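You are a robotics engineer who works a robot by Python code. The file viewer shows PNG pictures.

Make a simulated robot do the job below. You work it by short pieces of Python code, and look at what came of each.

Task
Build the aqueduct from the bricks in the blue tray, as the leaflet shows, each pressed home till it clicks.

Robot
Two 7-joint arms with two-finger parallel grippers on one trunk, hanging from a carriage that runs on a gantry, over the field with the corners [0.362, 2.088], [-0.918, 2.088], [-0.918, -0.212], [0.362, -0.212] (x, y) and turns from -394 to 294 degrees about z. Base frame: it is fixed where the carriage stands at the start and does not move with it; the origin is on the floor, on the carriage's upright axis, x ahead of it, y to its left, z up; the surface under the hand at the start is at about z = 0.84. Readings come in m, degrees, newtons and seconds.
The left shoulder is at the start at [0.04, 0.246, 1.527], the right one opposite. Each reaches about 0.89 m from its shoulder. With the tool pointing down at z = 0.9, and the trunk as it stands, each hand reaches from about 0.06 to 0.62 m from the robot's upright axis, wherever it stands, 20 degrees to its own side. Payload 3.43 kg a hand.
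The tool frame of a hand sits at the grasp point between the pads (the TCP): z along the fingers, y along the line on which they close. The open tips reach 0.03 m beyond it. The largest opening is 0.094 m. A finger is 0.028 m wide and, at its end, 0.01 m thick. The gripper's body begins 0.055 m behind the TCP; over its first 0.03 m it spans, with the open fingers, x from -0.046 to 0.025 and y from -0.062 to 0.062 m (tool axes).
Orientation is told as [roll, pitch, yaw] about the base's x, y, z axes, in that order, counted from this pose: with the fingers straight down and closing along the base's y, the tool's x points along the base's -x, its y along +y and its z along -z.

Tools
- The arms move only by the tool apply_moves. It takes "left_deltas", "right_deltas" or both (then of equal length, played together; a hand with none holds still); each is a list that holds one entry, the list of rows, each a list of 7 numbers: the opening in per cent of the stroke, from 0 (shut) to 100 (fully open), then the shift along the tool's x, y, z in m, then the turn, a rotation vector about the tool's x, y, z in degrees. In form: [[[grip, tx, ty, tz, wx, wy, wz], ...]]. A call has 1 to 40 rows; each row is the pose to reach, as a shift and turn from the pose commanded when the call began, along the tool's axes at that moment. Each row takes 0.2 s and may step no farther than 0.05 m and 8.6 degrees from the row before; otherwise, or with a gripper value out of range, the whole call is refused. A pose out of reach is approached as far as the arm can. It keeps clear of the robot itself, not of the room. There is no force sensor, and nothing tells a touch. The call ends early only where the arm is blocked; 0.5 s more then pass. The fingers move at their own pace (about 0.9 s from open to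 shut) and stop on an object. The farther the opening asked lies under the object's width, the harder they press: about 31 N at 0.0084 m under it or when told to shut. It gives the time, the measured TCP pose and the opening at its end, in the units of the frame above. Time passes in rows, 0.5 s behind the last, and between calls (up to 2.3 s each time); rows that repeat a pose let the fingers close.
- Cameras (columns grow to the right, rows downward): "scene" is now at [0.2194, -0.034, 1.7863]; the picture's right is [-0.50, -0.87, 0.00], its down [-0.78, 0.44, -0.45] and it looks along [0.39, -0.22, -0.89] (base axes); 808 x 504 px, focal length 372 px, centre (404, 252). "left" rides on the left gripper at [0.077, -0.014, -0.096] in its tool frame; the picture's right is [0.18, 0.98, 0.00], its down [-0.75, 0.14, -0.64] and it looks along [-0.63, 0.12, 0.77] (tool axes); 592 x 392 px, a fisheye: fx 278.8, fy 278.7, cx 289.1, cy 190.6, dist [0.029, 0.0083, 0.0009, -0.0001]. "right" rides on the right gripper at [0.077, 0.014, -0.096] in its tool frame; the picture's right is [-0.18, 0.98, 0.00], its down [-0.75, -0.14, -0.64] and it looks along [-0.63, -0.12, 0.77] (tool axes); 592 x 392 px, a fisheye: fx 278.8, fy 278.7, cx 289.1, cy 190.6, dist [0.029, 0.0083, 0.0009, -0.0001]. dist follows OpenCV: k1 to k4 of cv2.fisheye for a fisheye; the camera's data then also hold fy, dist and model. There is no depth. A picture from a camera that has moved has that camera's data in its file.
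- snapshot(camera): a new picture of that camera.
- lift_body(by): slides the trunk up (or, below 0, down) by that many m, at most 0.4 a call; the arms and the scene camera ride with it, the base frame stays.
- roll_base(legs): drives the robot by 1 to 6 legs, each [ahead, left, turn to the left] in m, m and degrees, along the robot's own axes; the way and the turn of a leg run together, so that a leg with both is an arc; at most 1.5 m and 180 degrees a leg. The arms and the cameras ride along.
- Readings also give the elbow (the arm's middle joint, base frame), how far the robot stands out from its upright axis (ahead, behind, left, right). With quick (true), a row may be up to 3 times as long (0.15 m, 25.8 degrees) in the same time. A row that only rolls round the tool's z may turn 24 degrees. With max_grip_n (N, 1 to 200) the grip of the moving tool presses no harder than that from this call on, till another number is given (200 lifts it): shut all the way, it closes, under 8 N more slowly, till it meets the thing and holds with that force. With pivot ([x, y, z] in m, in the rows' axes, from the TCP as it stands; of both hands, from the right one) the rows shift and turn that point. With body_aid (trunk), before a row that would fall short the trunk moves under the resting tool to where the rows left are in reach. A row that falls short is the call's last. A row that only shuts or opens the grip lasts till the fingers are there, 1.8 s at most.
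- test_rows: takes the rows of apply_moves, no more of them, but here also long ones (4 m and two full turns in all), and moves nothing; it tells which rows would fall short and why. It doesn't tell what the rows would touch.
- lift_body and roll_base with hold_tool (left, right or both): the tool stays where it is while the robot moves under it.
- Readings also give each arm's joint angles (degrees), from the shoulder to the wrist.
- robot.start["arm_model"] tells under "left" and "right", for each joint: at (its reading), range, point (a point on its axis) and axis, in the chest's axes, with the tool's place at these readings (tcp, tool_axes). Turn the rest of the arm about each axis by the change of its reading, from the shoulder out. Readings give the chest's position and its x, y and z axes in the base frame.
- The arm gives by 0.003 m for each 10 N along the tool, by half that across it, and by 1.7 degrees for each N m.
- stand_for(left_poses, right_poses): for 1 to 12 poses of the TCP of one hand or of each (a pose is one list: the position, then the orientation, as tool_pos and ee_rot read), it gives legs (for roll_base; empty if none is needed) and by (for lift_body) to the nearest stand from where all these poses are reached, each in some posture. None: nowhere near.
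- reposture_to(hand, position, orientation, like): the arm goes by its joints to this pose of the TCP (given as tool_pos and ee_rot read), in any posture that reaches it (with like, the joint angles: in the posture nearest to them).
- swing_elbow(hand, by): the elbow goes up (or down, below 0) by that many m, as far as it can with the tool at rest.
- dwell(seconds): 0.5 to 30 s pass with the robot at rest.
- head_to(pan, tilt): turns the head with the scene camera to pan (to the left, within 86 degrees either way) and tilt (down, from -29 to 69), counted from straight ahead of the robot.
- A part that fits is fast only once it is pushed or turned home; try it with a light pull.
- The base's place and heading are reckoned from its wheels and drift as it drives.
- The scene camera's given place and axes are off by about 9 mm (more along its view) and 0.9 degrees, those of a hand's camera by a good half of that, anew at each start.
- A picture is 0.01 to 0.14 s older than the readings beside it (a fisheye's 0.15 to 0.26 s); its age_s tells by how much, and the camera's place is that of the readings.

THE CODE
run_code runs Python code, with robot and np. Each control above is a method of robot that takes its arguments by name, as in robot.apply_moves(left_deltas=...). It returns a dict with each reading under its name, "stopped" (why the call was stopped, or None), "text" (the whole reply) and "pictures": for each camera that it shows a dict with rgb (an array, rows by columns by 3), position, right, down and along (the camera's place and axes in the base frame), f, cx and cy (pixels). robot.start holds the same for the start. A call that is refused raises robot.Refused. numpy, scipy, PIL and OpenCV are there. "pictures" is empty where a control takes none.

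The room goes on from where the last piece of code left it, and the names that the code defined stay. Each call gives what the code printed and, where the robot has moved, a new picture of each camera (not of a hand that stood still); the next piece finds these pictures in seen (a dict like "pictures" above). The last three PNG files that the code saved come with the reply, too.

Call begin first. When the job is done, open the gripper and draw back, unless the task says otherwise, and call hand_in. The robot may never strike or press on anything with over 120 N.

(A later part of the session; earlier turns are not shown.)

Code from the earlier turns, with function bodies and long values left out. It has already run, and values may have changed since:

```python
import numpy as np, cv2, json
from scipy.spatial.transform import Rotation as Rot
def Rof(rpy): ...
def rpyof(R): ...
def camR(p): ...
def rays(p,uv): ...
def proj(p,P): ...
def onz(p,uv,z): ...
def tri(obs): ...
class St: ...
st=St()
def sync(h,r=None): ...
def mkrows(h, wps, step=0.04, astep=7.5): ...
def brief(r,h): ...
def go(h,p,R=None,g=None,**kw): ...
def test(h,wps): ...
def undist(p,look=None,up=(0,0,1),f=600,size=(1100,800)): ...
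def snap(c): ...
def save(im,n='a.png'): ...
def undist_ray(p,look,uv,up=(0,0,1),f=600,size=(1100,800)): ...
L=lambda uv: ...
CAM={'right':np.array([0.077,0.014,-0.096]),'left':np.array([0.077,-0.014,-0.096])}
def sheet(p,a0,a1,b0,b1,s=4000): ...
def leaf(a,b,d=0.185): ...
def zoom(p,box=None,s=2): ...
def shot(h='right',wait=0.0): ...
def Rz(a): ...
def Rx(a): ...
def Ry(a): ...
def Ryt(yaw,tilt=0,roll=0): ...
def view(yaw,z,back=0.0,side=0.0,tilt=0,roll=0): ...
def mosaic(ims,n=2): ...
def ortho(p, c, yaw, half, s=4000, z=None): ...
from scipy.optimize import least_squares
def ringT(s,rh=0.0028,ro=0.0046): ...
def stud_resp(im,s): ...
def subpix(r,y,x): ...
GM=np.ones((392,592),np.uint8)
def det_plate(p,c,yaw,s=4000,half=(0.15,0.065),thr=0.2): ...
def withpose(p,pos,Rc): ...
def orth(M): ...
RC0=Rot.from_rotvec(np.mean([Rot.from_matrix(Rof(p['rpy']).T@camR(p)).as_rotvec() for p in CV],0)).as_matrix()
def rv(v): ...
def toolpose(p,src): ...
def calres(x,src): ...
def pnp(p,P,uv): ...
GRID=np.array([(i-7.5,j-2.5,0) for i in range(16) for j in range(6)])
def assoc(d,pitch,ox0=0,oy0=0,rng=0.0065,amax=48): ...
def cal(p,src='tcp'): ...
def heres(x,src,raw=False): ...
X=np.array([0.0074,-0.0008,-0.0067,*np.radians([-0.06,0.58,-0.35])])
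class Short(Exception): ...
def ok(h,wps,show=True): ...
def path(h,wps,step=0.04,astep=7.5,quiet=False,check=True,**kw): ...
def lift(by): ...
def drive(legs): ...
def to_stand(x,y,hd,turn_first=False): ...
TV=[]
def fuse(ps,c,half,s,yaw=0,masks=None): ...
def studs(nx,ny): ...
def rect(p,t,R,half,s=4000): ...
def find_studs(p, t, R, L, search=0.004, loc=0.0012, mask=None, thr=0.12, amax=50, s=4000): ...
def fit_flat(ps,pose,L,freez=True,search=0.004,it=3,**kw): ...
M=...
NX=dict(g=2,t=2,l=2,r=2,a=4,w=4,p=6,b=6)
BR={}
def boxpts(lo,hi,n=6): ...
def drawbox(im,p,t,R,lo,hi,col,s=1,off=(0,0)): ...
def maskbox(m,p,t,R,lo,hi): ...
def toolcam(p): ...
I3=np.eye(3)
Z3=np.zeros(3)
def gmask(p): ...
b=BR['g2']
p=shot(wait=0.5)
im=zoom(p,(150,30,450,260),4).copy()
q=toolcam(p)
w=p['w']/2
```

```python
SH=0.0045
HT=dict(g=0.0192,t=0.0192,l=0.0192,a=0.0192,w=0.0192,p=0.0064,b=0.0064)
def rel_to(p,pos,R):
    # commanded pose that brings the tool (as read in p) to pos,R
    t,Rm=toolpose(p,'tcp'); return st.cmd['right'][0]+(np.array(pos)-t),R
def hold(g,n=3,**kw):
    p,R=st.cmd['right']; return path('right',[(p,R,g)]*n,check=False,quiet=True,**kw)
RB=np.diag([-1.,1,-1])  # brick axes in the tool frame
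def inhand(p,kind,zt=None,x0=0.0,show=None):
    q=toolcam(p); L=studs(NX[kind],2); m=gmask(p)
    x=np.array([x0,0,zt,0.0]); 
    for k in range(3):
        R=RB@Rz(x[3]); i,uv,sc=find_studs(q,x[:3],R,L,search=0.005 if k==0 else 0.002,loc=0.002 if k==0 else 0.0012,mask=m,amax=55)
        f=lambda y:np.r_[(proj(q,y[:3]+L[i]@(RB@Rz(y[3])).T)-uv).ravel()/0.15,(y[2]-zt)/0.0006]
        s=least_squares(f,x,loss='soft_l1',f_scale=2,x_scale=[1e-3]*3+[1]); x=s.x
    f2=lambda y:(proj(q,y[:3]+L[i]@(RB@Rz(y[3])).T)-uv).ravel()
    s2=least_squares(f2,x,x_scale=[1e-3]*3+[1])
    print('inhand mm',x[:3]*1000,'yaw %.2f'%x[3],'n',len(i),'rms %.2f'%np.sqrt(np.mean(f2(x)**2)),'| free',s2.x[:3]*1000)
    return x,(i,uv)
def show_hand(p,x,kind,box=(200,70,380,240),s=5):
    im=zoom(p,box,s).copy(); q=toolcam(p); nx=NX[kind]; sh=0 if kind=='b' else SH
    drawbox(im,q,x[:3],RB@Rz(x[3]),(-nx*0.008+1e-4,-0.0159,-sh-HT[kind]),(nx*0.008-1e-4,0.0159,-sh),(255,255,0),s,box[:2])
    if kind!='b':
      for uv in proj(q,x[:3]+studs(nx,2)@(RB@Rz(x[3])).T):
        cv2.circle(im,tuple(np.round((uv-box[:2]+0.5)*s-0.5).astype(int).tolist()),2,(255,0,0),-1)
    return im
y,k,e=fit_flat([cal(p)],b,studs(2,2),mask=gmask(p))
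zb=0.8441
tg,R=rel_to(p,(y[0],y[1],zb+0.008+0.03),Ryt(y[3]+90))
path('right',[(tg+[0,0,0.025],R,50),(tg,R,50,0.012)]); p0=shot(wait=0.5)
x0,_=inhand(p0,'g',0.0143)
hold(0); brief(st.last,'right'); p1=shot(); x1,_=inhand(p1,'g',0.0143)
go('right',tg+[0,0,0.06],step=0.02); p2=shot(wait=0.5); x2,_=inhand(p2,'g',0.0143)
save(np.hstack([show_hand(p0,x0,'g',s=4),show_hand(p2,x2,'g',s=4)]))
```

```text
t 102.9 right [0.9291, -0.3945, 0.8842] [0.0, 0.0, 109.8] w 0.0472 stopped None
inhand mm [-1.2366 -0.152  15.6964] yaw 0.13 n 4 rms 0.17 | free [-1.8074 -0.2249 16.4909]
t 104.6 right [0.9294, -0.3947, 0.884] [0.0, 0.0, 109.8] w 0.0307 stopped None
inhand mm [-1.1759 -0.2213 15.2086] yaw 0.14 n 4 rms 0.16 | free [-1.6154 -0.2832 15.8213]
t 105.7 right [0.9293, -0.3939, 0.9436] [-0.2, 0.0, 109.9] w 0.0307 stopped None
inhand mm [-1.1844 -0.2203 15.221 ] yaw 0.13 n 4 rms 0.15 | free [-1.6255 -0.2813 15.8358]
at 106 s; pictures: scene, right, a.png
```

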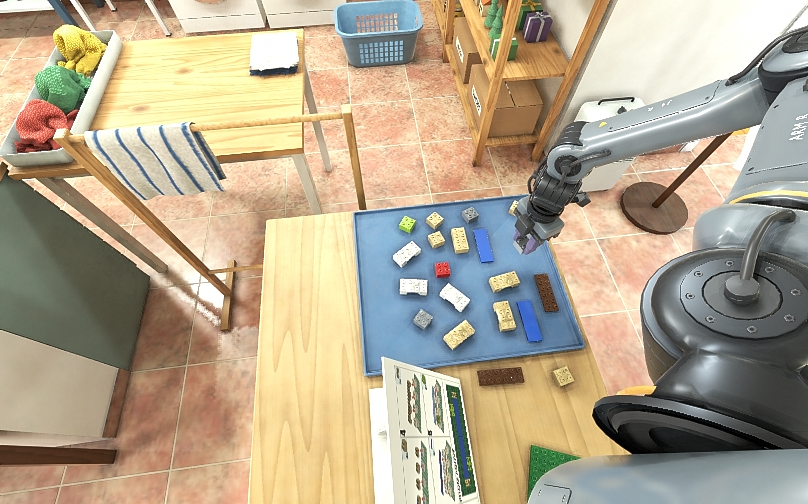

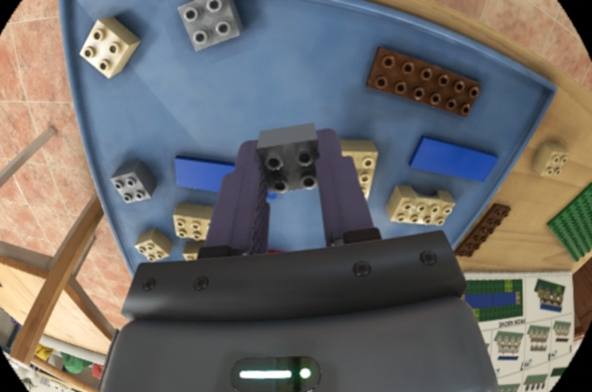

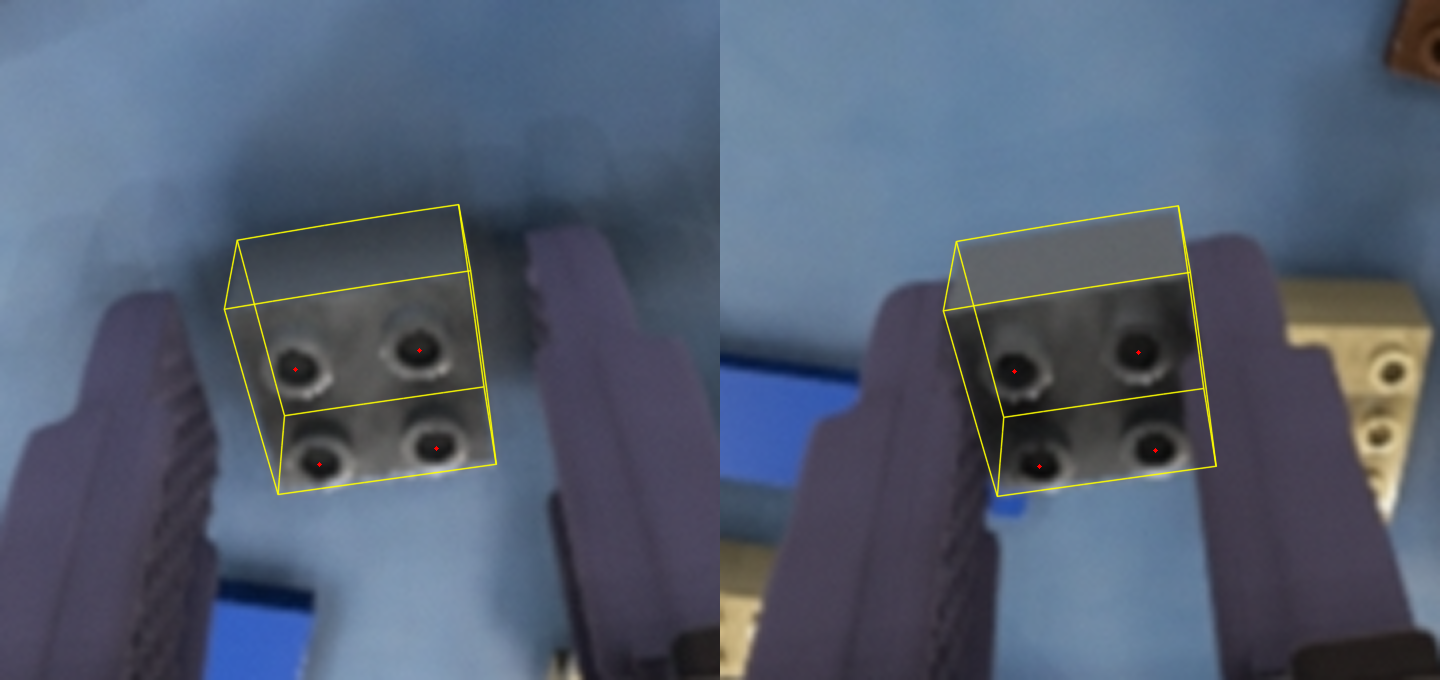

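```python
def to_build():
    p,R=st.cmd['right']; go('right',(p[0],p[1],1.03),quiet=True)
    to_stand(0,0,0,turn_first=True)
def to_tray():
    go('right',(0.42,-0.42,1.05),Ryt(20),quiet=True)
    to_stand(0.35,-0.18,52)
to_build()
st.last=robot.head_to(pan=-35,tilt=66)
go('right',(0.37,-0.31,0.96),Ryt(-21)); p=shot(wait=0.5)
held=dict(kind='g',x=np.array([-0.0017,-0.00028,0.0159,0.13]))
def hmask(p,held):
    m=gmask(p)
    if held is not None:
        k=held['kind']; x=held['x']; nx=NX[k]; sh=0 if k=='b' else SH
        maskbox(m,toolcam(p),x[:3],RB@Rz(x[3]),(-nx*0.008-0.0005,-0.0165,-sh-HT[k]),(nx*0.008+0.0005,0.0165,0))
    return m
PL=np.array([0.385,-0.31,0.850,-20.6])   # stud-top centre of baseplate, yaw
placed=[]  # (kind, cx, cy, zbottom rel. to plate stud-top plane, along_x)
def pmask(m,q,t,R):
    m=m.copy()
    for k,cx,cy,zb in placed:
        nx=NX[k]; maskbox(m,q,t,R,(cx-nx*0.008-0.0007,cy-0.0167,zb),(cx+nx*0.008+0.0007,cy+0.0167,zb+HT[k]+(0 if k=='b' else SH)))
    return m
def green(im):
    f=im.astype(np.float32); return (f[...,1]>1.25*f[...,0])&(f[...,1]>1.08*f[...,2])&(f[...,0]<130)
def wood(im):
    f=im.astype(np.float32); return (f[...,0]>1.08*f[...,1])&(f[...,1]>1.15*f[...,2])&(f[...,0]>70)
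def coarse(p,PL,held,rng=0.06,dyaw=6):
    q=cal(p); m=hmask(p,held); best=None; s=1000
    for yw in PL[3]+np.arange(-dyaw,dyaw+0.1,1.0):
        c=PL[:3]-[0,0,SH]; half=(0.128+rng+0.012,0.048+rng+0.012)
        im,mp=rect(q,c,Rz(yw),half,s); v=cv2.remap(m,mp[...,0],mp[...,1],cv2.INTER_NEAREST)
        g=green(im)*v.astype(np.float32)
        T=-np.ones((96+24,256+24),np.float32); T[12:-12,12:-12]=1
        sc=cv2.matchTemplate(g,T,cv2.TM_CCORR)-(0.0 if placed else 0.5)*cv2.matchTemplate(wood(im)*v.astype(np.float32),T,cv2.TM_CCORR)
        sc=cv2.GaussianBlur(sc,(0,0),1)
        yy,xx=np.unravel_index(sc.argmax(),sc.shape)
        if best is None or sc.max()>best[0]:
            best=(sc.max(),np.r_[PL[:3]+Rz(yw)@np.array([xx/s-rng,rng-yy/s,0]),yw])
    return best[1]
G16=GRID*0.016
def plate_fit(p,PL,held,search=0.005,verbose=True):
    # 6-dof pose of the plate in the frame of this picture's readings
    q=cal(p); t=PL[:3].copy(); R=Rz(PL[3]); m0=hmask(p,held)
    for k in range(3):
        m=pmask(m0,q,t,R)
        i,uv,sc=find_studs(q,t,R,G16,search=search if k==0 else 0.0015,loc=0.0022 if k==0 else 0.0012,mask=m,amax=48,thr=0.15)
        assert len(i)>=8,('few studs',len(i))
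        t0,Rr=t.copy(),R.copy(); 
        def f(y):
            Rn=rv(y[3:])@Rr
            return np.r_[(proj(q,t0+y[:3]+G16[i]@Rn.T)-uv).ravel()/0.15,Rn[:2,2]/np.radians(0.15)]
        s=least_squares(f,np.zeros(6),loss='soft_l1',f_scale=1.5,x_scale=[1e-3]*3+[5e-3]*3)
        t=t0+s.x[:3]; R=rv(s.x[3:])@Rr
    e=np.sqrt(np.mean(s.fun[:-2]**2))*0.15
    if verbose: print('plate',t,'rpy',Rot.from_matrix(R).as_euler('xyz',degrees=True).round(2),'n',len(i),'rms %.2f'%e)
    return t,R,(i,uv)
def show_plate(p,t,R,obs=None,box=(100,0,480,270),s=3):
    im=zoom(p,box,s).copy(); q=cal(p)
    drawbox(im,q,t,R,(-0.128,-0.048,-SH),(0.128,0.048,-SH),(255,255,0),s,box[:2])
    if obs is not None:
        for uv in obs[1]: cv2.circle(im,tuple(np.round((uv-box[:2]+0.5)*s-0.5).astype(int).tolist()),2,(255,0,0),-1)
    return im
PL=coarse(p,PL,held); print(PL)
t,R,ob=plate_fit(p,PL,held); save(show_plate(p,t,R,ob))
```

```text
base [0.0029, 0.0046, -0.3] tcp [0.1856, -0.5871, 1.03] [0.0, 0.0, 57.2] None
t 116.4 right [0.3692, -0.3079, 0.9596] [0.2, -0.3, -21.0] w 0.0307 stopped None
[  0.3824  -0.3112   0.85   -20.6   ]
plate [ 0.382  -0.3099  0.8495] rpy [  0.01  -0.05 -20.85] n 45 rms 0.10
at 117 s; pictures: scene, right, left, a.png
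```

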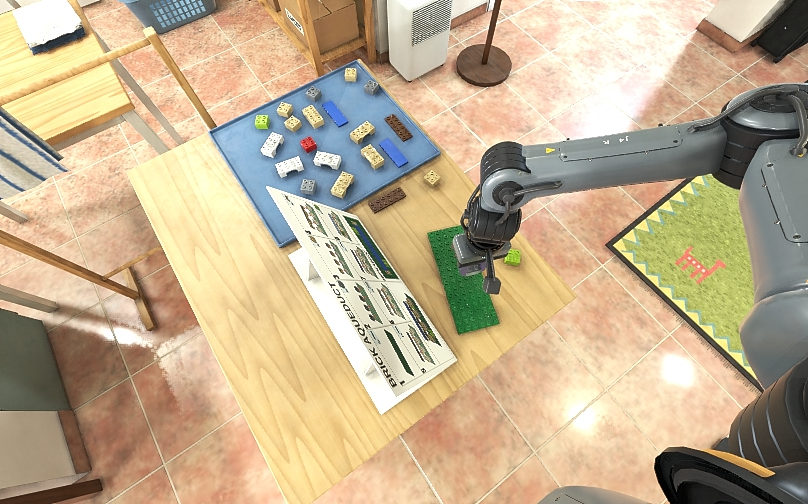

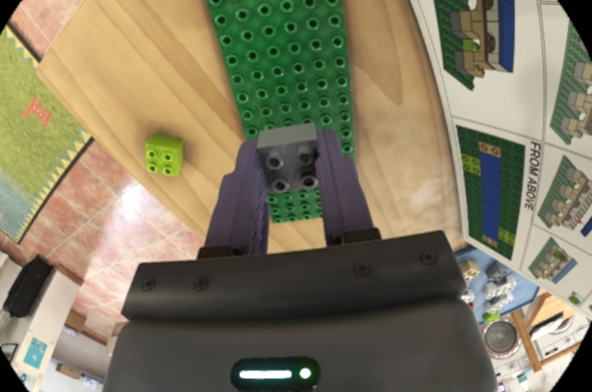

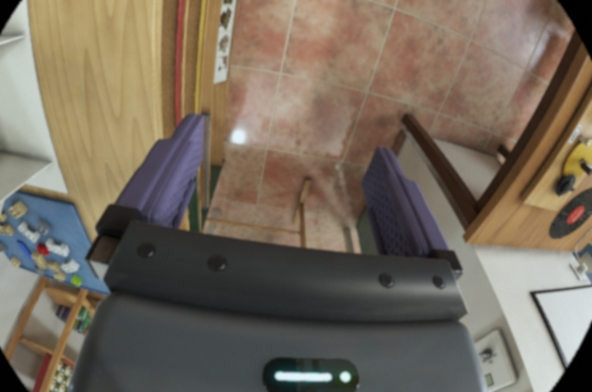

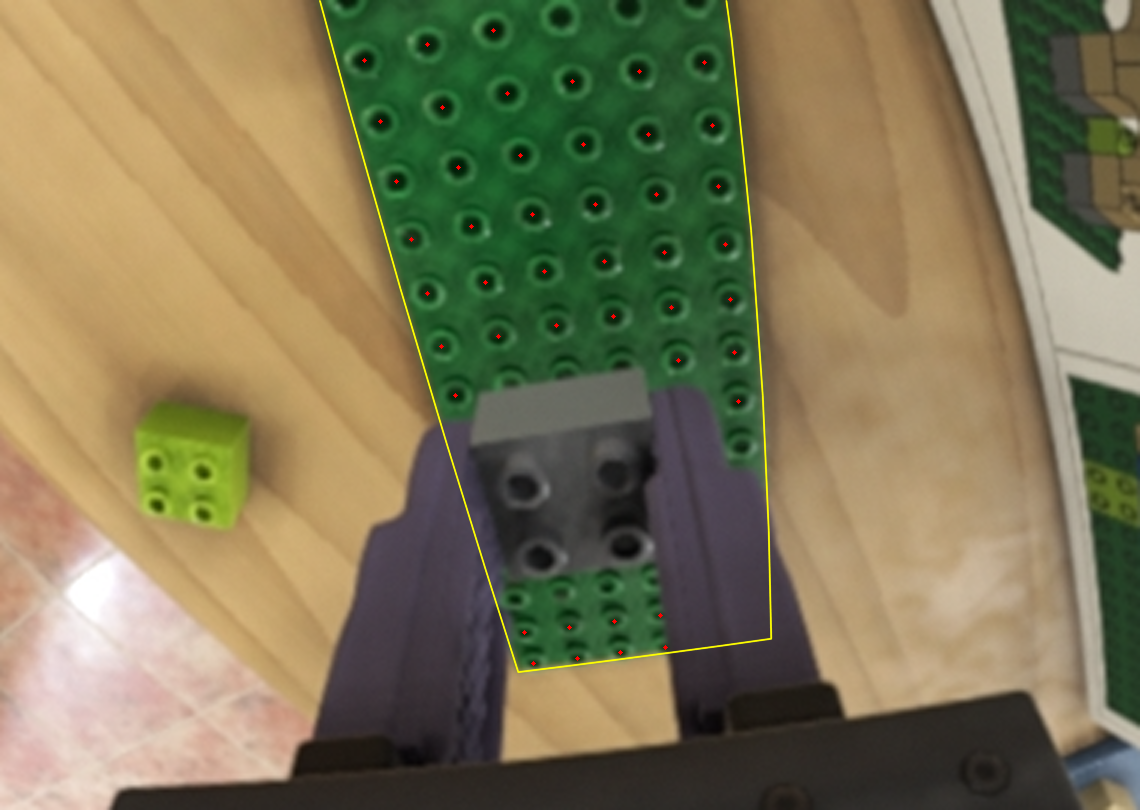

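```python
def setPL(t,R):
    global PL
    PL=np.r_[t,np.degrees(np.arctan2(R[1,0],R[0,0]))]
def wrap(a): return (a+180)%360-180
def brick_state(p,held,tgt,verbose=True):
    # tgt=(cx,cy,zb,dirn); returns error of the brick (bottom centre) in the plate frame, and the yaw error
    t,R,ob=plate_fit(p,PL,held,verbose=False); setPL(t,R)
    tt,Rt=toolpose(p,'tcp'); x=held['x']; k=held['kind']; sh=0 if k=='b' else SH
    Rb=Rt@RB@Rz(x[3]); tb=tt+Rt@x[:3]-Rb[:,2]*(sh+HT[k])
    e=R.T@(tb-t)-np.array(tgt[:3]); rp=Rot.from_matrix(R.T@Rb).as_euler('xyz',degrees=True); ey=wrap(rp[2]-tgt[3])
    if verbose: print('err mm',np.round(e*1000,2),'yaw %.2f'%ey,'tilt',rp[:2].round(2),'n',len(ob[0]),'cmd-tcp',np.round((st.cmd['right'][0]-tt)*1000,1),'plate',PL.round(4))
    st.fit=(t,R,ob)
    return e,ey
def tool_for(held,tgt,h):
    x=held['x']; k=held['kind']; sh=0 if k=='b' else SH
    R=Ryt(PL[3]+tgt[3]-x[3]); pos=PL[:3]+Rz(PL[3])@(np.array(tgt[:3])+[0,0,h+sh+HT[k]])-R@x[:3]
    return pos,R
def servo(held,tgt,h,n=5,tol=0.00022,ytol=0.2):
    for k in range(n):
        p=shot(wait=0.5); e,ey=brick_state(p,held,tgt); e=e-[0,0,h]
        if np.hypot(*e[:2])<tol and abs(e[2])<0.0006 and abs(ey)<ytol: return p,e
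        if k==n-1: return p,e
        c,R=st.cmd['right']; go('right',c-Rz(PL[3])@e,Rz(-ey)@R,quiet=True,check=False)
setPL(t,R)
tgt=(0.096,0,-SH,0)
pos,R=tool_for(held,tgt,0.02); go('right',pos,R)
p,e=servo(held,tgt,0.02,n=2)
go('right',st.cmd['right'][0]-[0,0,0.0135+e[2]],step=0.01)
p,e=servo(held,tgt,0.0065,n=6)
save(show_plate(p,*st.fit))
```

```text
t 117.9 right [0.4684, -0.3431, 0.9051] [0.1, -0.1, -20.9] w 0.0307 stopped None
err mm [-2.93  0.3  20.3 ] yaw 0.06 tilt [ 0.15 -0.36] n 27 cmd-tcp [ 1.6  0.4 -0.6] plate [  0.3832  -0.3115   0.8501 -20.9264]
err mm [ 0.29  0.44 20.06] yaw 0.05 tilt [ 0.17 -0.3 ] n 29 cmd-tcp [ 1.7 -1.1 -0.7] plate [  0.3826  -0.3103   0.85   -20.9176]
t 120.2 right [0.472, -0.3437, 0.8903] [0.1, -0.2, -21.0] w 0.0307 stopped None
err mm [-0.18  0.2   5.98] yaw 0.07 tilt [ 0.12 -0.28] n 27 cmd-tcp [ 0.9 -0.6  0.5] plate [  0.384   -0.3107   0.8494 -20.9362]
err mm [ 0.89 -0.17  7.16] yaw 0.04 tilt [ 0.09 -0.37] n 27 cmd-tcp [ 1.  -1.  -0.1] plate [  0.3831  -0.3099   0.8494 -20.9144]
err mm [-0.62  0.13  6.33] yaw 0.06 tilt [ 0.12 -0.31] n 27 cmd-tcp [ 1.8 -0.2 -0.8] plate [  0.3829  -0.311    0.8502 -20.929 ]
err mm [ 0.44 -0.12  6.42] yaw 0.05 tilt [ 0.14 -0.31] n 27 cmd-tcp [ 1.  -0.7 -0.5] plate [  0.3833  -0.3102   0.85   -20.9189]
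err mm [ 0.37 -0.14  6.42] yaw -0.44 tilt [ 0.08 -0.4 ] n 27 cmd-tcp [ 0.7 -0.5 -0.3] plate [  0.3832  -0.3104   0.85   -20.8268]
err mm [-0.6   0.02  6.24] yaw 0.06 tilt [ 0.14 -0.3 ] n 27 cmd-tcp [ 1.1 -0.  -0.4] plate [  0.3835  -0.311    0.8502 -20.834 ]
at 125 s; pictures: scene, right, a.png
```

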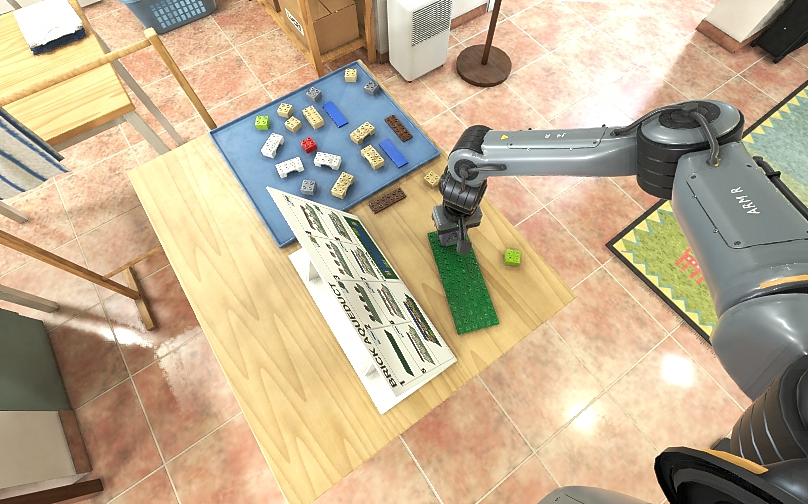

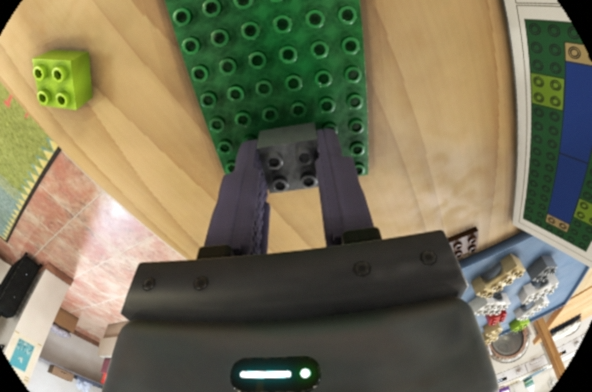

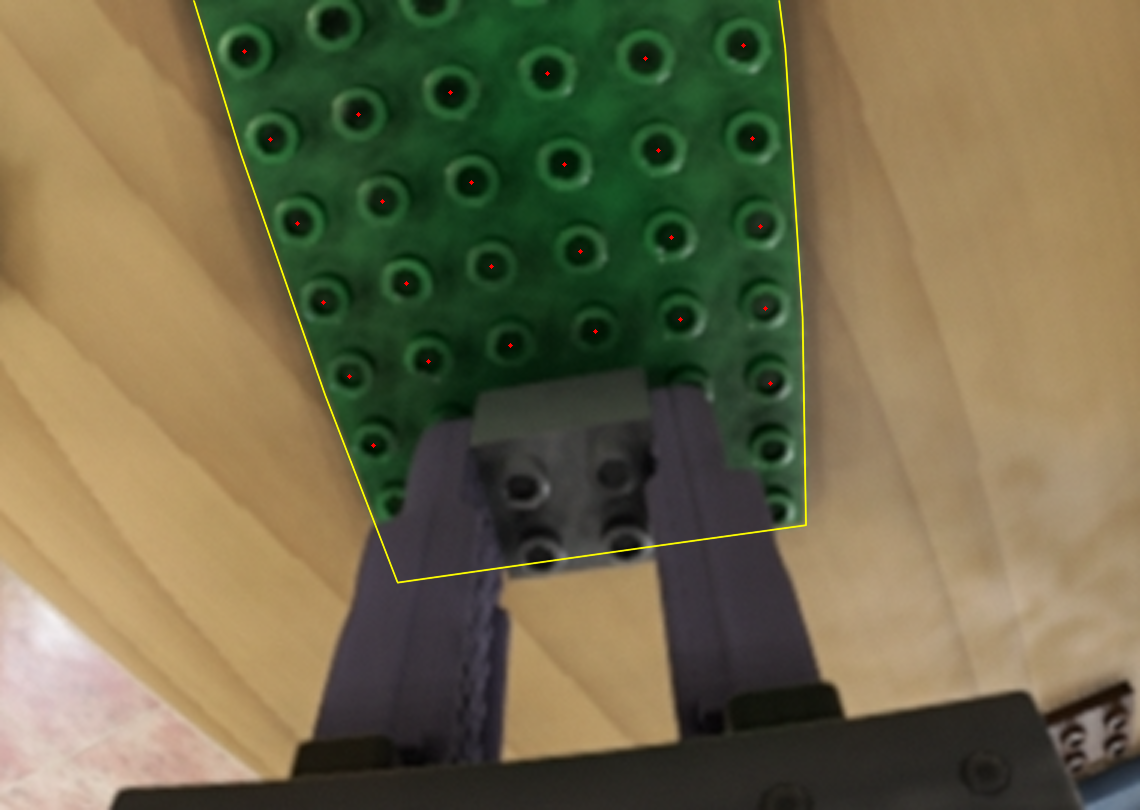

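```python
def nudge(d,dyaw=0,step=0.01):
    c,R=st.cmd['right']; return go('right',c+Rz(PL[3])@np.array(d,float),Rz(dyaw)@R,quiet=True,check=False,step=step)
nudge((0.0003,0,-0.001)); p=shot(wait=0.5); e,ey=brick_state(p,held,tgt)
for k in range(4):
    nudge((-0.4*e[0] if k==0 else 0,-0.4*e[1] if k==0 else 0,-0.002)); p=shot(wait=0.5); e,ey=brick_state(p,held,tgt)
x,_=inhand(p,'g',held['x'][2])
save(show_plate(p,*st.fit))
```

```text
err mm [ 0.27 -0.12  5.32] yaw 0.06 tilt [ 0.09 -0.38] n 27 cmd-tcp [ 1.4 -0.4  0.2] plate [  0.3826  -0.3103   0.8497 -20.8327]
err mm [-0.06  0.08  3.63] yaw 0.05 tilt [ 0.02 -0.44] n 27 cmd-tcp [2.3 0.2 0.3] plate [  0.3818  -0.3111   0.8494 -20.8176]
err mm [-0.07  0.04  3.45] yaw 0.04 tilt [ 0.09 -0.4 ] n 27 cmd-tcp [ 2.2  0.3 -1.4] plate [  0.3819  -0.3112   0.8494 -20.8125]
err mm [-0.05  0.04  2.99] yaw 0.04 tilt [ 0.13 -0.4 ] n 27 cmd-tcp [ 1.1 -0.2 -4.1] plate [  0.383   -0.3107   0.8504 -20.8061]
err mm [-0.08  0.09  1.14] yaw 0.05 tilt [ 0.13 -0.38] n 27 cmd-tcp [ 0.7 -0.9 -4.6] plate [  0.3835  -0.31     0.8507 -20.8196]
inhand mm [-2.2011 -0.31   16.5858] yaw 0.11 n 4 rms 0.39 | free [-2.9577 -0.5193 17.683 ]
at 130 s; pictures: scene, right, a.png
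```

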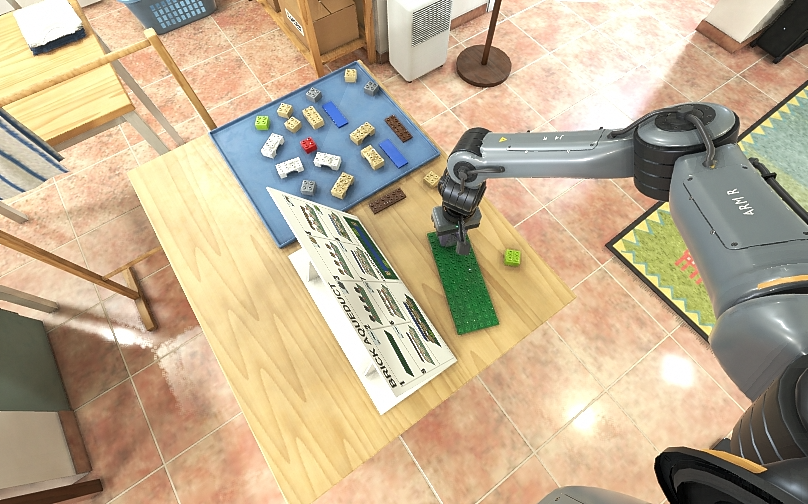

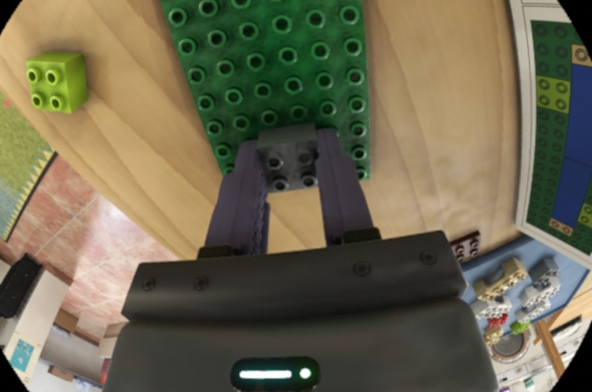

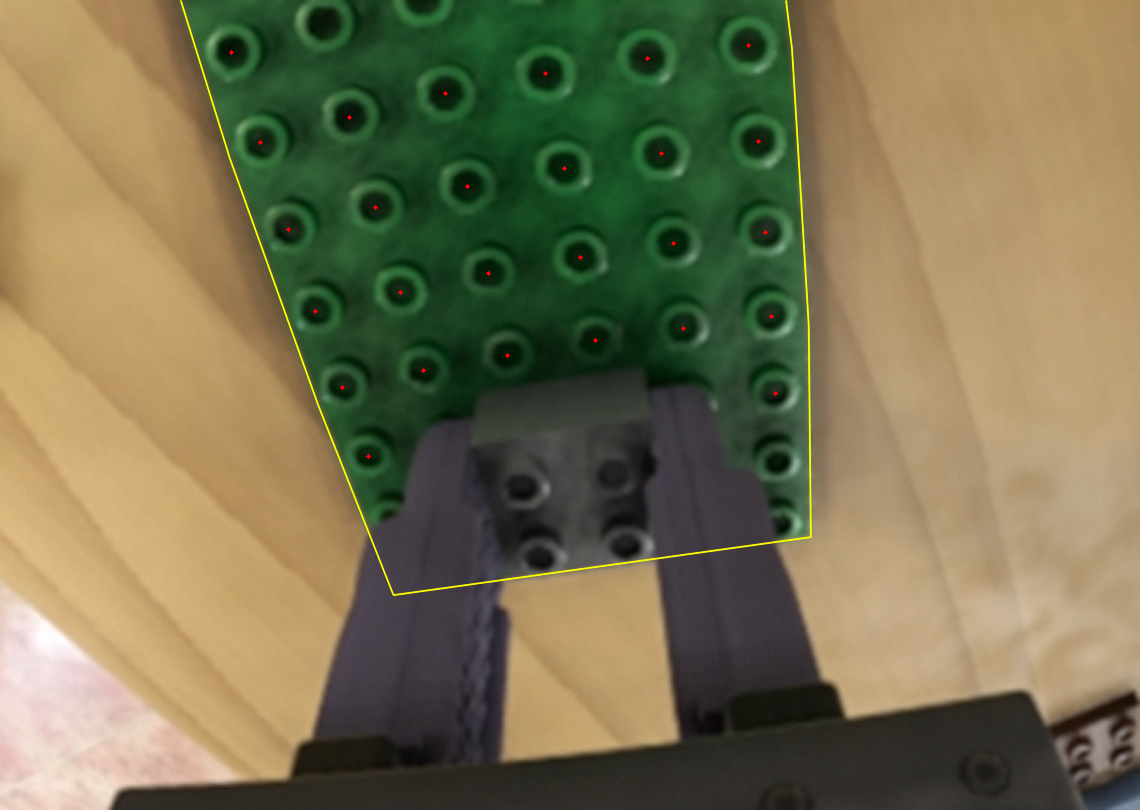

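```python
for k in range(4):
    nudge((0,0,-0.002)); p=shot(wait=0.5); e,ey=brick_state(p,held,tgt)
x,_=inhand(p,'g',held['x'][2])
save(np.hstack([show_hand(p2,held['x'],'g',s=4),show_hand(p,held['x'],'g',s=4)]))
```

```text
err mm [-0.06  0.07  0.29] yaw 0.04 tilt [ 0.11 -0.23] n 27 cmd-tcp [ 1.3  0.9 -5.5] plate [  0.3827  -0.3118   0.8505 -20.8081]
err mm [-0.06  0.08  0.29] yaw 0.05 tilt [ 0.12 -0.24] n 27 cmd-tcp [-0.8  0.1 -6.1] plate [  0.3848  -0.311    0.8491 -20.8156]
err mm [-0.06  0.09  0.29] yaw 0.05 tilt [ 0.13 -0.24] n 27 cmd-tcp [-0.9  0.1 -8. ] plate [  0.3849  -0.311    0.849  -20.8231]
err mm [-0.05  0.09  0.26] yaw 0.06 tilt [ 0.14 -0.22] n 27 cmd-tcp [ -1.    0.1 -10. ] plate [  0.385   -0.311    0.849  -20.8306]
inhand mm [-2.1807 -0.3103 16.5515] yaw 0.16 n 4 rms 0.40 | free [-2.9445 -0.5241 17.6639]
at 134 s; pictures: scene, a.png
```

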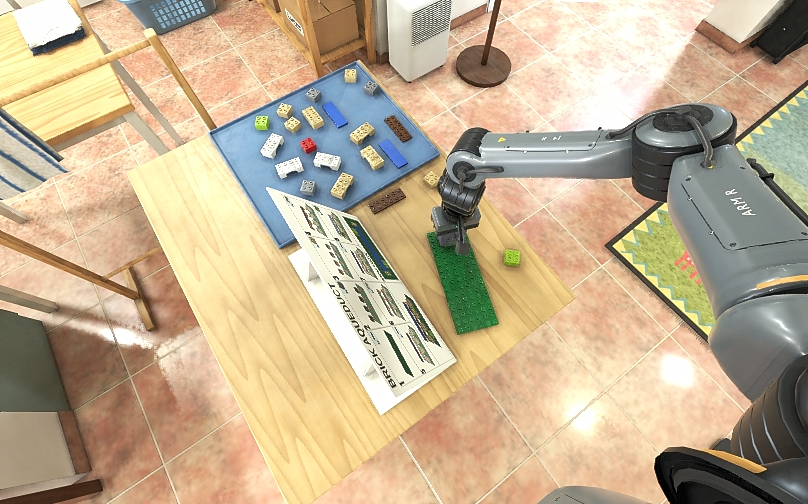

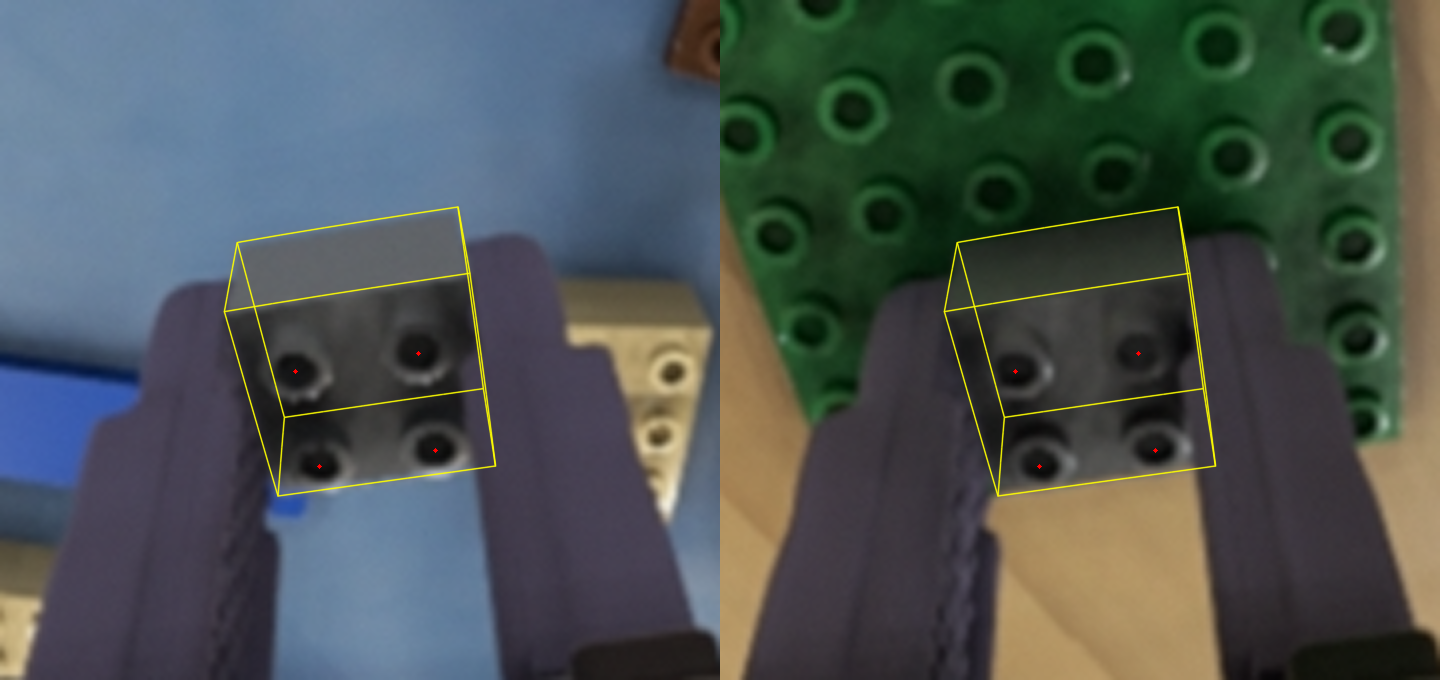

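```python
nudge((0,0,0.010),step=0.004); p=shot(wait=0.5); e,ey=brick_state(p,held,tgt)
nudge((0,0,0.0025),step=0.004); p=shot(wait=0.5); e,ey=brick_state(p,held,tgt)
nudge((0,0,-0.0115),step=0.003); p=shot(wait=0.5); e,ey=brick_state(p,held,tgt)
nudge((0,0,0.0085),step=0.004); hold(48); 
p=shot(wait=0.5); e,ey=brick_state(p,held,tgt); print(inhand(p,'g',0.016)[0])
nudge((0,0,0.04),step=0.02); placed.append(('g',)+tgt[:3]); held=None
p=shot(wait=0.5)
def check(p,item,show=True):
    k,cx,cy,zb=item; t,R,ob=plate_fit(p,PL,None,verbose=False); setPL(t,R); q=cal(p)
    L=studs(NX[k],2); c=np.array([cx,cy,zb+HT[k]+SH])
    i,uv,sc=find_studs(q,t+R@c,R,L,search=0.004,mask=gmask(p),amax=55)
    if len(i)==0: print('no studs'); return
    # height of each stud, given its xy on the grid
    dz=[]
    for a,u in zip(i,uv):
        s=least_squares(lambda z:(proj(q,t+R@(c+L[a]+[0,0,z[0]]))[0]-u),[0.],x_scale=[1e-3]); dz.append((s.x[0]*1000,np.hypot(*s.fun)))
    dz=np.array(dz); print('check',item,'dz mm',dz[:,0].round(1),'mean %.2f'%dz[:,0].mean(),'res px',dz[:,1].mean().round(2))
    return dz[:,0]
check(p,placed[-1])
```

```text
err mm [-0.06  0.08  0.33] yaw 0.06 tilt [ 0.13 -0.32] n 27 cmd-tcp [-1.   0.2 -0.1] plate [  0.3851  -0.3111   0.849  -20.8259]
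err mm [-0.05  0.08  0.38] yaw 0.06 tilt [ 0.12 -0.36] n 27 cmd-tcp [ 0.5 -1.8  0.2] plate [  0.3836  -0.3093   0.8509 -20.7325]
err mm [-0.05  0.1   0.28] yaw 0.10 tilt [ 0.15 -0.31] n 27 cmd-tcp [ -0.4   0.9 -10.9] plate [  0.3846  -0.3116   0.8509 -20.9737]
err mm [-1.13  0.2  -1.6 ] yaw 0.07 tilt [ 0.11 -0.3 ] n 23 cmd-tcp [1.4 0.1 0.5] plate [  0.3837  -0.3113   0.8498 -20.9396]
inhand mm [-3.417  -0.4319 14.8792] yaw 0.32 n 4 rms 0.09 | free [-3.0369 -0.3736 14.3558]
[-0.0034 -0.0004  0.0149  0.3178]
check ('g', 0.096, 0, -0.0045) dz mm [ 0.  -0.2  0.  -0.1] mean -0.05 res px 0.07
at 142 s; pictures: scene, right
```

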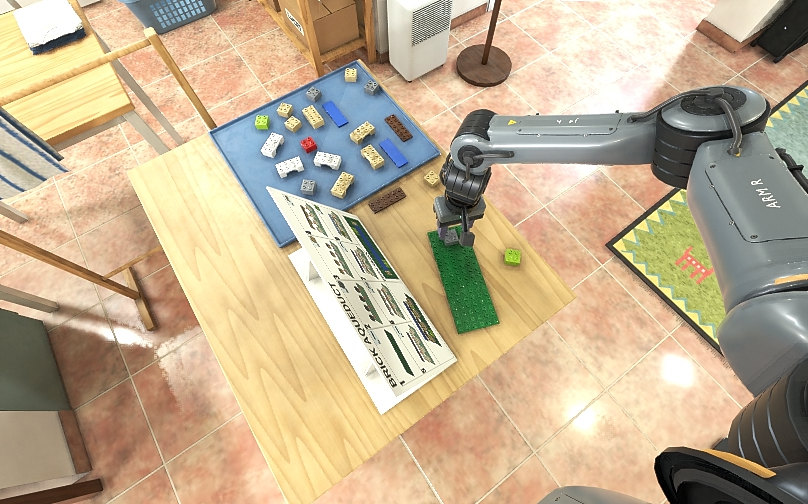

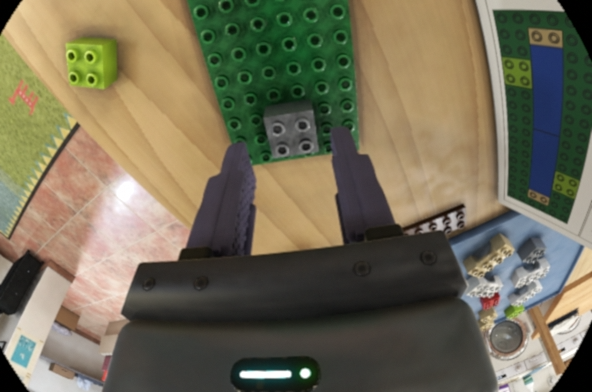

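```python
gone={'g2'}
def corners(b,hx,hy):
    return np.array([b[:2]+(Rz(b[3])@[sx*hx,sy*hy,0])[:2] for sx,sy in((1,1),(1,-1),(-1,-1),(-1,1))])
def clearance(n,yaw,w=0.046):
    b=BR[n]; pts=np.array([(x,sg*y,0) for sg in(-1,1) for y in np.linspace(w/2,w/2+0.01,3) for x in np.linspace(-0.014,0.014,8)])@Rz(yaw).T+[b[0],b[1],0]
    best=(1,None)
    for m,c in BR.items():
        if m==n or m in gone: continue
        l=(pts-[c[0],c[1],0])@Rz(c[3]); d=np.hypot(np.maximum(abs(l[:,0])-NX[m[0]]*0.008,0),np.maximum(abs(l[:,1])-0.016,0)).min()
        if d<best[0]: best=(d,m)
    if b[0]>0.7: d=min((pts[:,1]+0.480).min(),(1.107-pts[:,0]).min(),(pts[:,0]-0.705).min())
    else: d=(0.697-pts[:,0]).min()
    if d<best[0]: best=(d,'rim')
    return round(best[0]*1000,1),best[1]
for n in BR:
    if n in gone: continue
    c=[BR[n][3]%180] if NX[n[0]]>2 else [BR[n][3]%90,BR[n][3]%90+90]
    print(n,[(round(y),clearance(n,y)) for y in c])
def pick_look(n,yaw,g=49):
    b=BR[n]; k=n[0]; zb=b[2]-SH-HT[k]
    c=st.cmd['right'][0]
    path('right',[((b[0],b[1],max(0.98,min(c[2],1.0))),Ryt(yaw),g),((b[0],b[1],b[2]+0.06),Ryt(yaw),g)],quiet=True)
    p=shot(wait=0.5)
    y,cnt,e=fit_flat([cal(p)],b,studs(NX[k],2),mask=gmask(p),search=0.007,amax=50)
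    print('look',n,y,cnt,round(e,2),'shift',np.round((y-b)[:3]*1000,1))
    assert cnt>=min(NX[k]*2,10)-0 and e<0.35
    return p,y
def pick(n,yaw,ztop,up=0.008,g=49):
    global held
    k=n[0]; p,y=pick_look(n,yaw,g)
    y2,_,_=fit_flat([cal(p)],np.r_[y[:2],y[2],y[3]],studs(NX[k],2),mask=gmask(p),freez=False,search=0.002)
    yw=yaw+((y[3]-yaw+45)%90-45); zb=ztop-SH-HT[k]
    tg=np.array([y[0],y[1],zb+up+0.03]); R=Ryt(yw)
    tt,_=toolpose(p,'tcp'); off=st.cmd['right'][0]-tt; off[2]=0
    path('right',[(tg+off+[0,0,0.02],R,g),(tg+off,R,g,0.01)],quiet=True); p0=shot(wait=0.5)
    zt=p0['tcp'][2]-ztop; print('zt by reading %.1f'%(zt*1000))
    x0,_=inhand(p0,k,zt)
    if abs(x0[1])>0.0012 or abs(x0[0])>0.003 or abs(x0[3])>1:
        c,R=st.cmd['right']; go('right',c+R@np.array([x0[0],x0[1],0]),Rz(x0[3])@R,quiet=True,check=False); p0=shot(wait=0.5); x0,_=inhand(p0,k,x0[2])
    hold(0); w=st.last['right_width']
    go('right',st.cmd['right'][0]+[0,0,0.05],step=0.015,quiet=True); p2=shot(wait=0.5); x2,_=inhand(p2,k,x0[2]-0.0003)
    print('width',w,p2['w']); assert 0.028<p2['w']<0.033
    held=dict(kind=k,x=x2,p=p2); gone.add(n); save(show_hand(p2,x2,k,s=4),'hand.png')
go('right',st.cmd['right'][0]+[0,0,0.05],quiet=True)
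to_tray()
pick('g1',139.6,0.8679)
```

```text
g1 [(50, (np.float64(29.6), 'w2')), (140, (np.float64(27.8), 'a1'))]
w2 [(80, (np.float64(26.4), 'g1'))]
w3 [(125, (np.float64(37.3), 'l2'))]
l2 [(54, (np.float64(14.3), 'rim')), (144, (np.float64(18.6), 'rim'))]
a1 [(120, (np.float64(12.3), 'rim'))]
w1 [(41, (np.float64(29.7), 'red'))]
red [(90, (np.float64(6.4), 'w1')), (180, (np.float64(14.3), 'w2'))]
t2 [(17, (np.float64(6.8), 'a4')), (107, (np.float64(1.7), 't3'))]
t3 [(36, (np.float64(14.7), 't2')), (126, (np.float64(4.8), 't2'))]
a4 [(0, (np.float64(5.4), 't2'))]
g4 [(23, (np.float64(14.4), 'rim')), (113, (np.float64(4.5), 'rim'))]
a2 [(2, (np.float64(14.3), 'b1'))]
a3 [(100, (np.float64(16.4), 'a2'))]
g3 [(26, (np.float64(-11.2), 'rim')), (116, (np.float64(-2.4), 'rim'))]
t4 [(52, (np.float64(0.7), 'rim')), (142, (np.float64(4.1), 'rim'))]
p2 [(179, (np.float64(3.4), 'b1'))]
t1 [(12, (np.float64(37.5), 'p1')), (102, (np.float64(23.5), 'rim'))]
p1 [(87, (np.float64(-6.7), 'rim'))]
b1 [(0, (np.float64(2.9), 'p2'))]
b2 [(0, (np.float64(11.4), 'a4'))]
base [0.3441, -0.1793, 50.4] tcp [0.9391, -0.125, 1.0496] [0.1, 0.0, 71.3] None
look g1 [ 0.7973 -0.136   0.8667 47.0095] 4 0.1 shift [1.  0.5 0.7]
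zt by reading 14.2
inhand mm [ 0.8719 -0.2906 15.368 ] yaw 0.01 n 4 rms 0.10 | free [ 0.5144 -0.35   15.8823]
inhand mm [ 0.6908 -0.3746 15.4165] yaw 0.83 n 3 rms 0.15 | free [ 0.4557 -0.4012 15.738 ]
width 0.0304 0.0304
at 157 s; pictures: scene, right, left, hand.png
```

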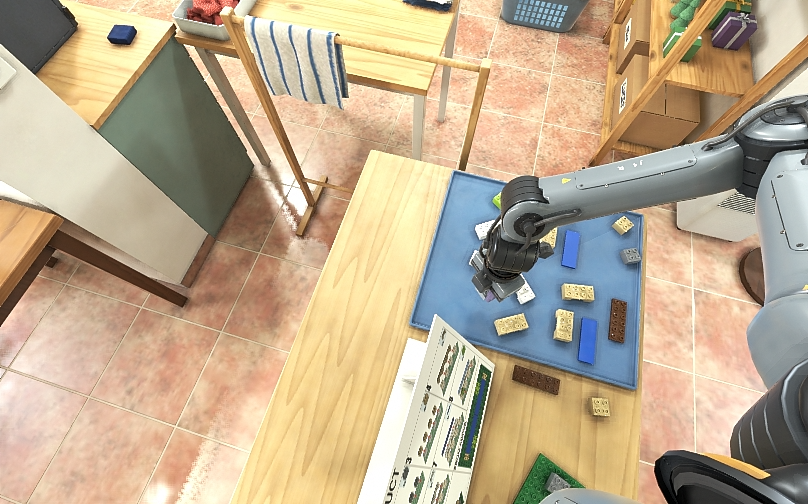

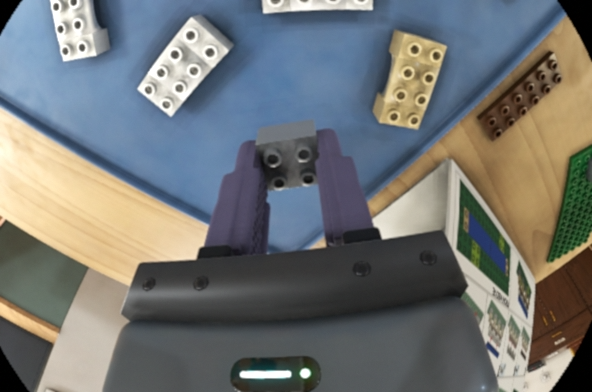

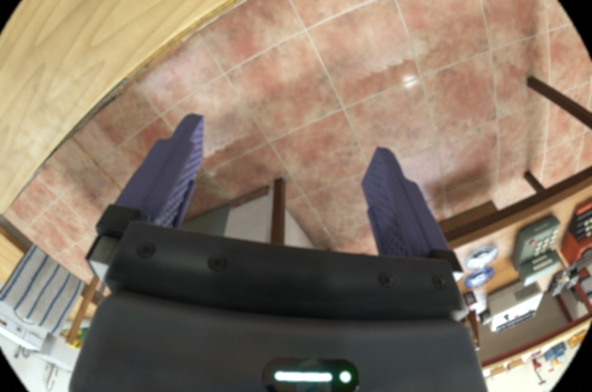

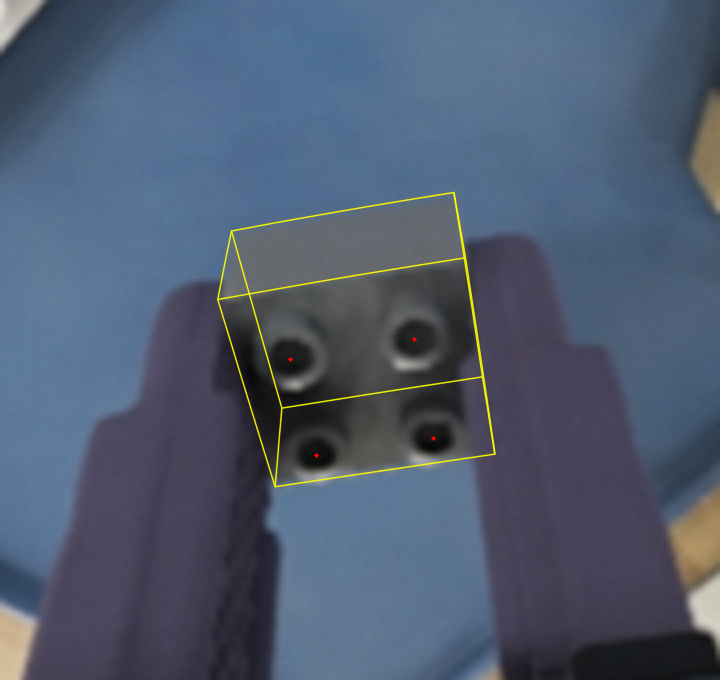

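```python
def inhand(p,kind,zt=None,x0=0.0,gripped=None,zs=0.0006,verbose=True):
    q=toolcam(p); L=studs(NX[kind],2); m=gmask(p)
    if gripped is None: gripped=p['w']<0.034
    x=np.array([x0,0,zt,0.0]); 
    for k in range(3):
        R=RB@Rz(x[3]); i,uv,sc=find_studs(q,x[:3],R,L,search=0.005 if k==0 else 0.002,loc=0.002 if k==0 else 0.0012,mask=m,amax=55)
        f=lambda y:np.r_[(proj(q,y[:3]+L[i]@(RB@Rz(y[3])).T)-uv).ravel()/0.2,(y[2]-zt)/zs,gripped*(y[3]-0.1)/0.12]
        s=least_squares(f,x,loss='soft_l1',f_scale=2,x_scale=[1e-3]*3+[1]); x=s.x
    f2=lambda y:(proj(q,y[:3]+L[i]@(RB@Rz(y[3])).T)-uv).ravel()
    s2=least_squares(f2,x,x_scale=[1e-3]*3+[1])
    if verbose: print('inhand mm',(x[:3]*1000).round(2),'yaw %.2f'%x[3],'n',len(i),'rms %.2f'%np.sqrt(np.mean(f2(x)**2)),'| free',(s2.x[:3]*1000).round(2))
    return x,(i,uv)
def heights(p,item,t,R,dirn=0):
    k,cx,cy,zb=item; q=cal(p)
    L=studs(NX[k],2); c=np.array([cx,cy,zb+HT[k]+SH])
    i,uv,sc=find_studs(q,t+R@c,R,L,search=0.005,mask=gmask(p),amax=55)
    dz=np.full(len(L),np.nan)
    for a,u in zip(i,uv):
        s=least_squares(lambda z:(proj(q,t+R@(c+L[a]+[0,0,z[0]]))[0]-u),[0.],x_scale=[1e-3]); dz[a]=s.x[0]*1000
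    return dz
def servo(held,tgt,h,n=5,tol=0.0004,ytol=0.25):
    for k in range(n):
        p=shot(wait=0.5); e,ey=brick_state(p,held,tgt); e=e-[0,0,h]
        if np.hypot(*e[:2])<tol and abs(e[2])<0.001 and abs(ey)<ytol: return p,e
        if k==n-1: return p,e
        d=-e*np.where(abs(e)>0.0012,0.85,0.5); nudge(d,-ey*0.8 if abs(ey)>0.12 else 0)
def survey(dirn=0,z=0.96):
    global PL
    c=PL[:3]+Rz(PL[3]+dirn)@np.array([-0.015,0,0]); c[2]=z
    cur=st.cmd['right'][0]; R=Ryt(PL[3]+dirn)
    goyaw((c[0],c[1],max(cur[2],z)),PL[3]+dirn); go('right',c,R,quiet=True); p=shot(wait=0.5)
    old=PL.copy(); PL=coarse(p,PL,held); t,R,ob=plate_fit(p,PL,held); setPL(t,R)
    print('plate shift mm',((PL-old)[:3]*1000).round(1)); save(show_plate(p,t,R,ob,s=2),'plate.png')
    return p
def goyaw(pos,yaw,g=None):
    # go to pos with the tool upright, turning the way that the wrist allows (yaw within base heading -45..+300)
    c,R=st.cmd['right']; hd=st.last['robot x, y, heading'][2]; g=st.grip['right'] if g is None else g
    y0=(rpyof(R)[2]-hd+55)%360-55; y1=(yaw-hd+55)%360-55
    n=int(abs(y1-y0)//100)+1
    return path('right',[(c+(np.array(pos)-c)*i/n,Ryt(hd+y0+(y1-y0)*i/n),g) for i in range(1,n+1)],quiet=True)
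def align(tgt):
    pos,R=tool_for(held,tgt,0.018); cur=st.cmd['right'][0]
    goyaw((pos[0],pos[1],max(pos[2],min(cur[2],pos[2]+0.05))),rpyof(R)[2]); go('right',pos,R,quiet=True,step=0.02)
    p,e=servo(held,tgt,0.018,n=2)
    nudge((-0.5*e[0],-0.5*e[1],-0.0115-e[2]))
    p,e=servo(held,tgt,0.0063,n=7)
    assert np.hypot(*e[:2])<0.0007
    return p,e
def press(tgt,over_min=0.009,over_max=0.016,stepz=0.0025):
    # from the hover 6.3 mm over the seat; overshoot = commanded depth beyond what the brick has done
    p=shot(); e,ey=brick_state(p,held,tgt,False); z0=e[2]; done=0; hist=[]; item=(held['kind'],)+tuple(tgt[:3])
    while True:
        d=stepz if hist else z0-0.0028
        nudge((0,0,-d),step=0.003); done+=d; p=shot(wait=0.5); e,ey=brick_state(p,held,tgt,False)
        over=done-(z0-e[2]); hist.append(e[2])
        hz=heights(p,item,*st.fit[:2]) if held['kind']!='b' and e[2]<0.004 else np.array([np.nan])
        print('  over %.1f'%(over*1000),'err',(e*1000).round(2),'yaw %.2f'%ey,'studs dz',hz.round(1))
        if e[2]>0.0041 and over>0.0025:
            print('NOT ENGAGED'); nudge((0,0,done)); return False
        if over>=over_min and len(hist)>2 and abs(hist[-1]-hist[-2])<0.00012 and e[2]<0.0012: break
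        if over>=over_max: print('force limit'); break
    st.over=over; return True
def release(tgt,g=48,rise=0.04):
    global held
    nudge((0,0,st.over-0.0005),step=0.004); hold(g); k=held['kind']; held=None
    nudge((0,0,rise),step=0.02); placed.append((k,)+tuple(tgt[:3])); p=shot(wait=0.5)
    if k!='b': return check(p,placed[-1])
held['x'],_=inhand(held['p'],'g',0.0154)
to_build(); survey()
tgt=(0.032,0,-SH,0); align(tgt)
if press(tgt): release(tgt)
```

```text
inhand mm [ 0.63 -0.35 15.54] yaw 0.16 n 3 rms 0.20 | free [ 0.45 -0.41 15.75]
base [0.0038, -0.0052, 1.1] tcp [0.3254, -0.3203, 1.0295] [0.0, 0.2, 87.4] None
plate [ 0.3833 -0.3119  0.8495] rpy [ -0.09  -0.02 -21.01] n 38 rms 0.09
plate shift mm [-0.9 -1.  -0.5]
err mm [-0.92 -0.44 17.28] yaw -0.14 tilt [-0.06 -0.01] n 26 cmd-tcp [ 0.2 -2.3 -0.2] plate [  0.3841  -0.3096   0.8505 -20.9038]
err mm [ 0.23 -0.69 18.45] yaw -0.13 tilt [-0.05 -0.16] n 26 cmd-tcp [1.2 0.2 0. ] plate [  0.3827  -0.3115   0.8494 -20.9101]
err mm [ 0.02 -0.28  6.24] yaw -0.15 tilt [-0.1  -0.15] n 25 cmd-tcp [ 1.6  0.2 -1.2] plate [  0.3824  -0.3115   0.851  -20.8968]
  over 0.7 err [-0.16  0.03  3.49] yaw 0.01 studs dz [3.1 2.8 3.2 3.3]
  over 2.9 err [-0.15  0.05  3.16] yaw 0.02 studs dz [2.7 2.5 2.9 3. ]
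  over 3.4 err [-0.14 -0.01  1.21] yaw 0.01 studs dz [nan 0.6 0.9 1.1]
  over 4.9 err [-0.14 -0.02  0.2 ] yaw 0.01 studs dz [-0.1 -0.3 -0.   0.2]
  over 7.4 err [-0.13  0.    0.17] yaw 0.03 studs dz [-0.1 -0.3 -0.   0.1]
  over 9.9 err [-0.13 -0.    0.17] yaw 0.03 studs dz [-0.1 -0.3 -0.   0.2]
check ('g', 0.032, 0, -0.0045) dz mm [-0.  -0.1 -0.1 -0.1] mean -0.08 res px 0.06
at 182 s; pictures: scene, right, left, plate.png
```

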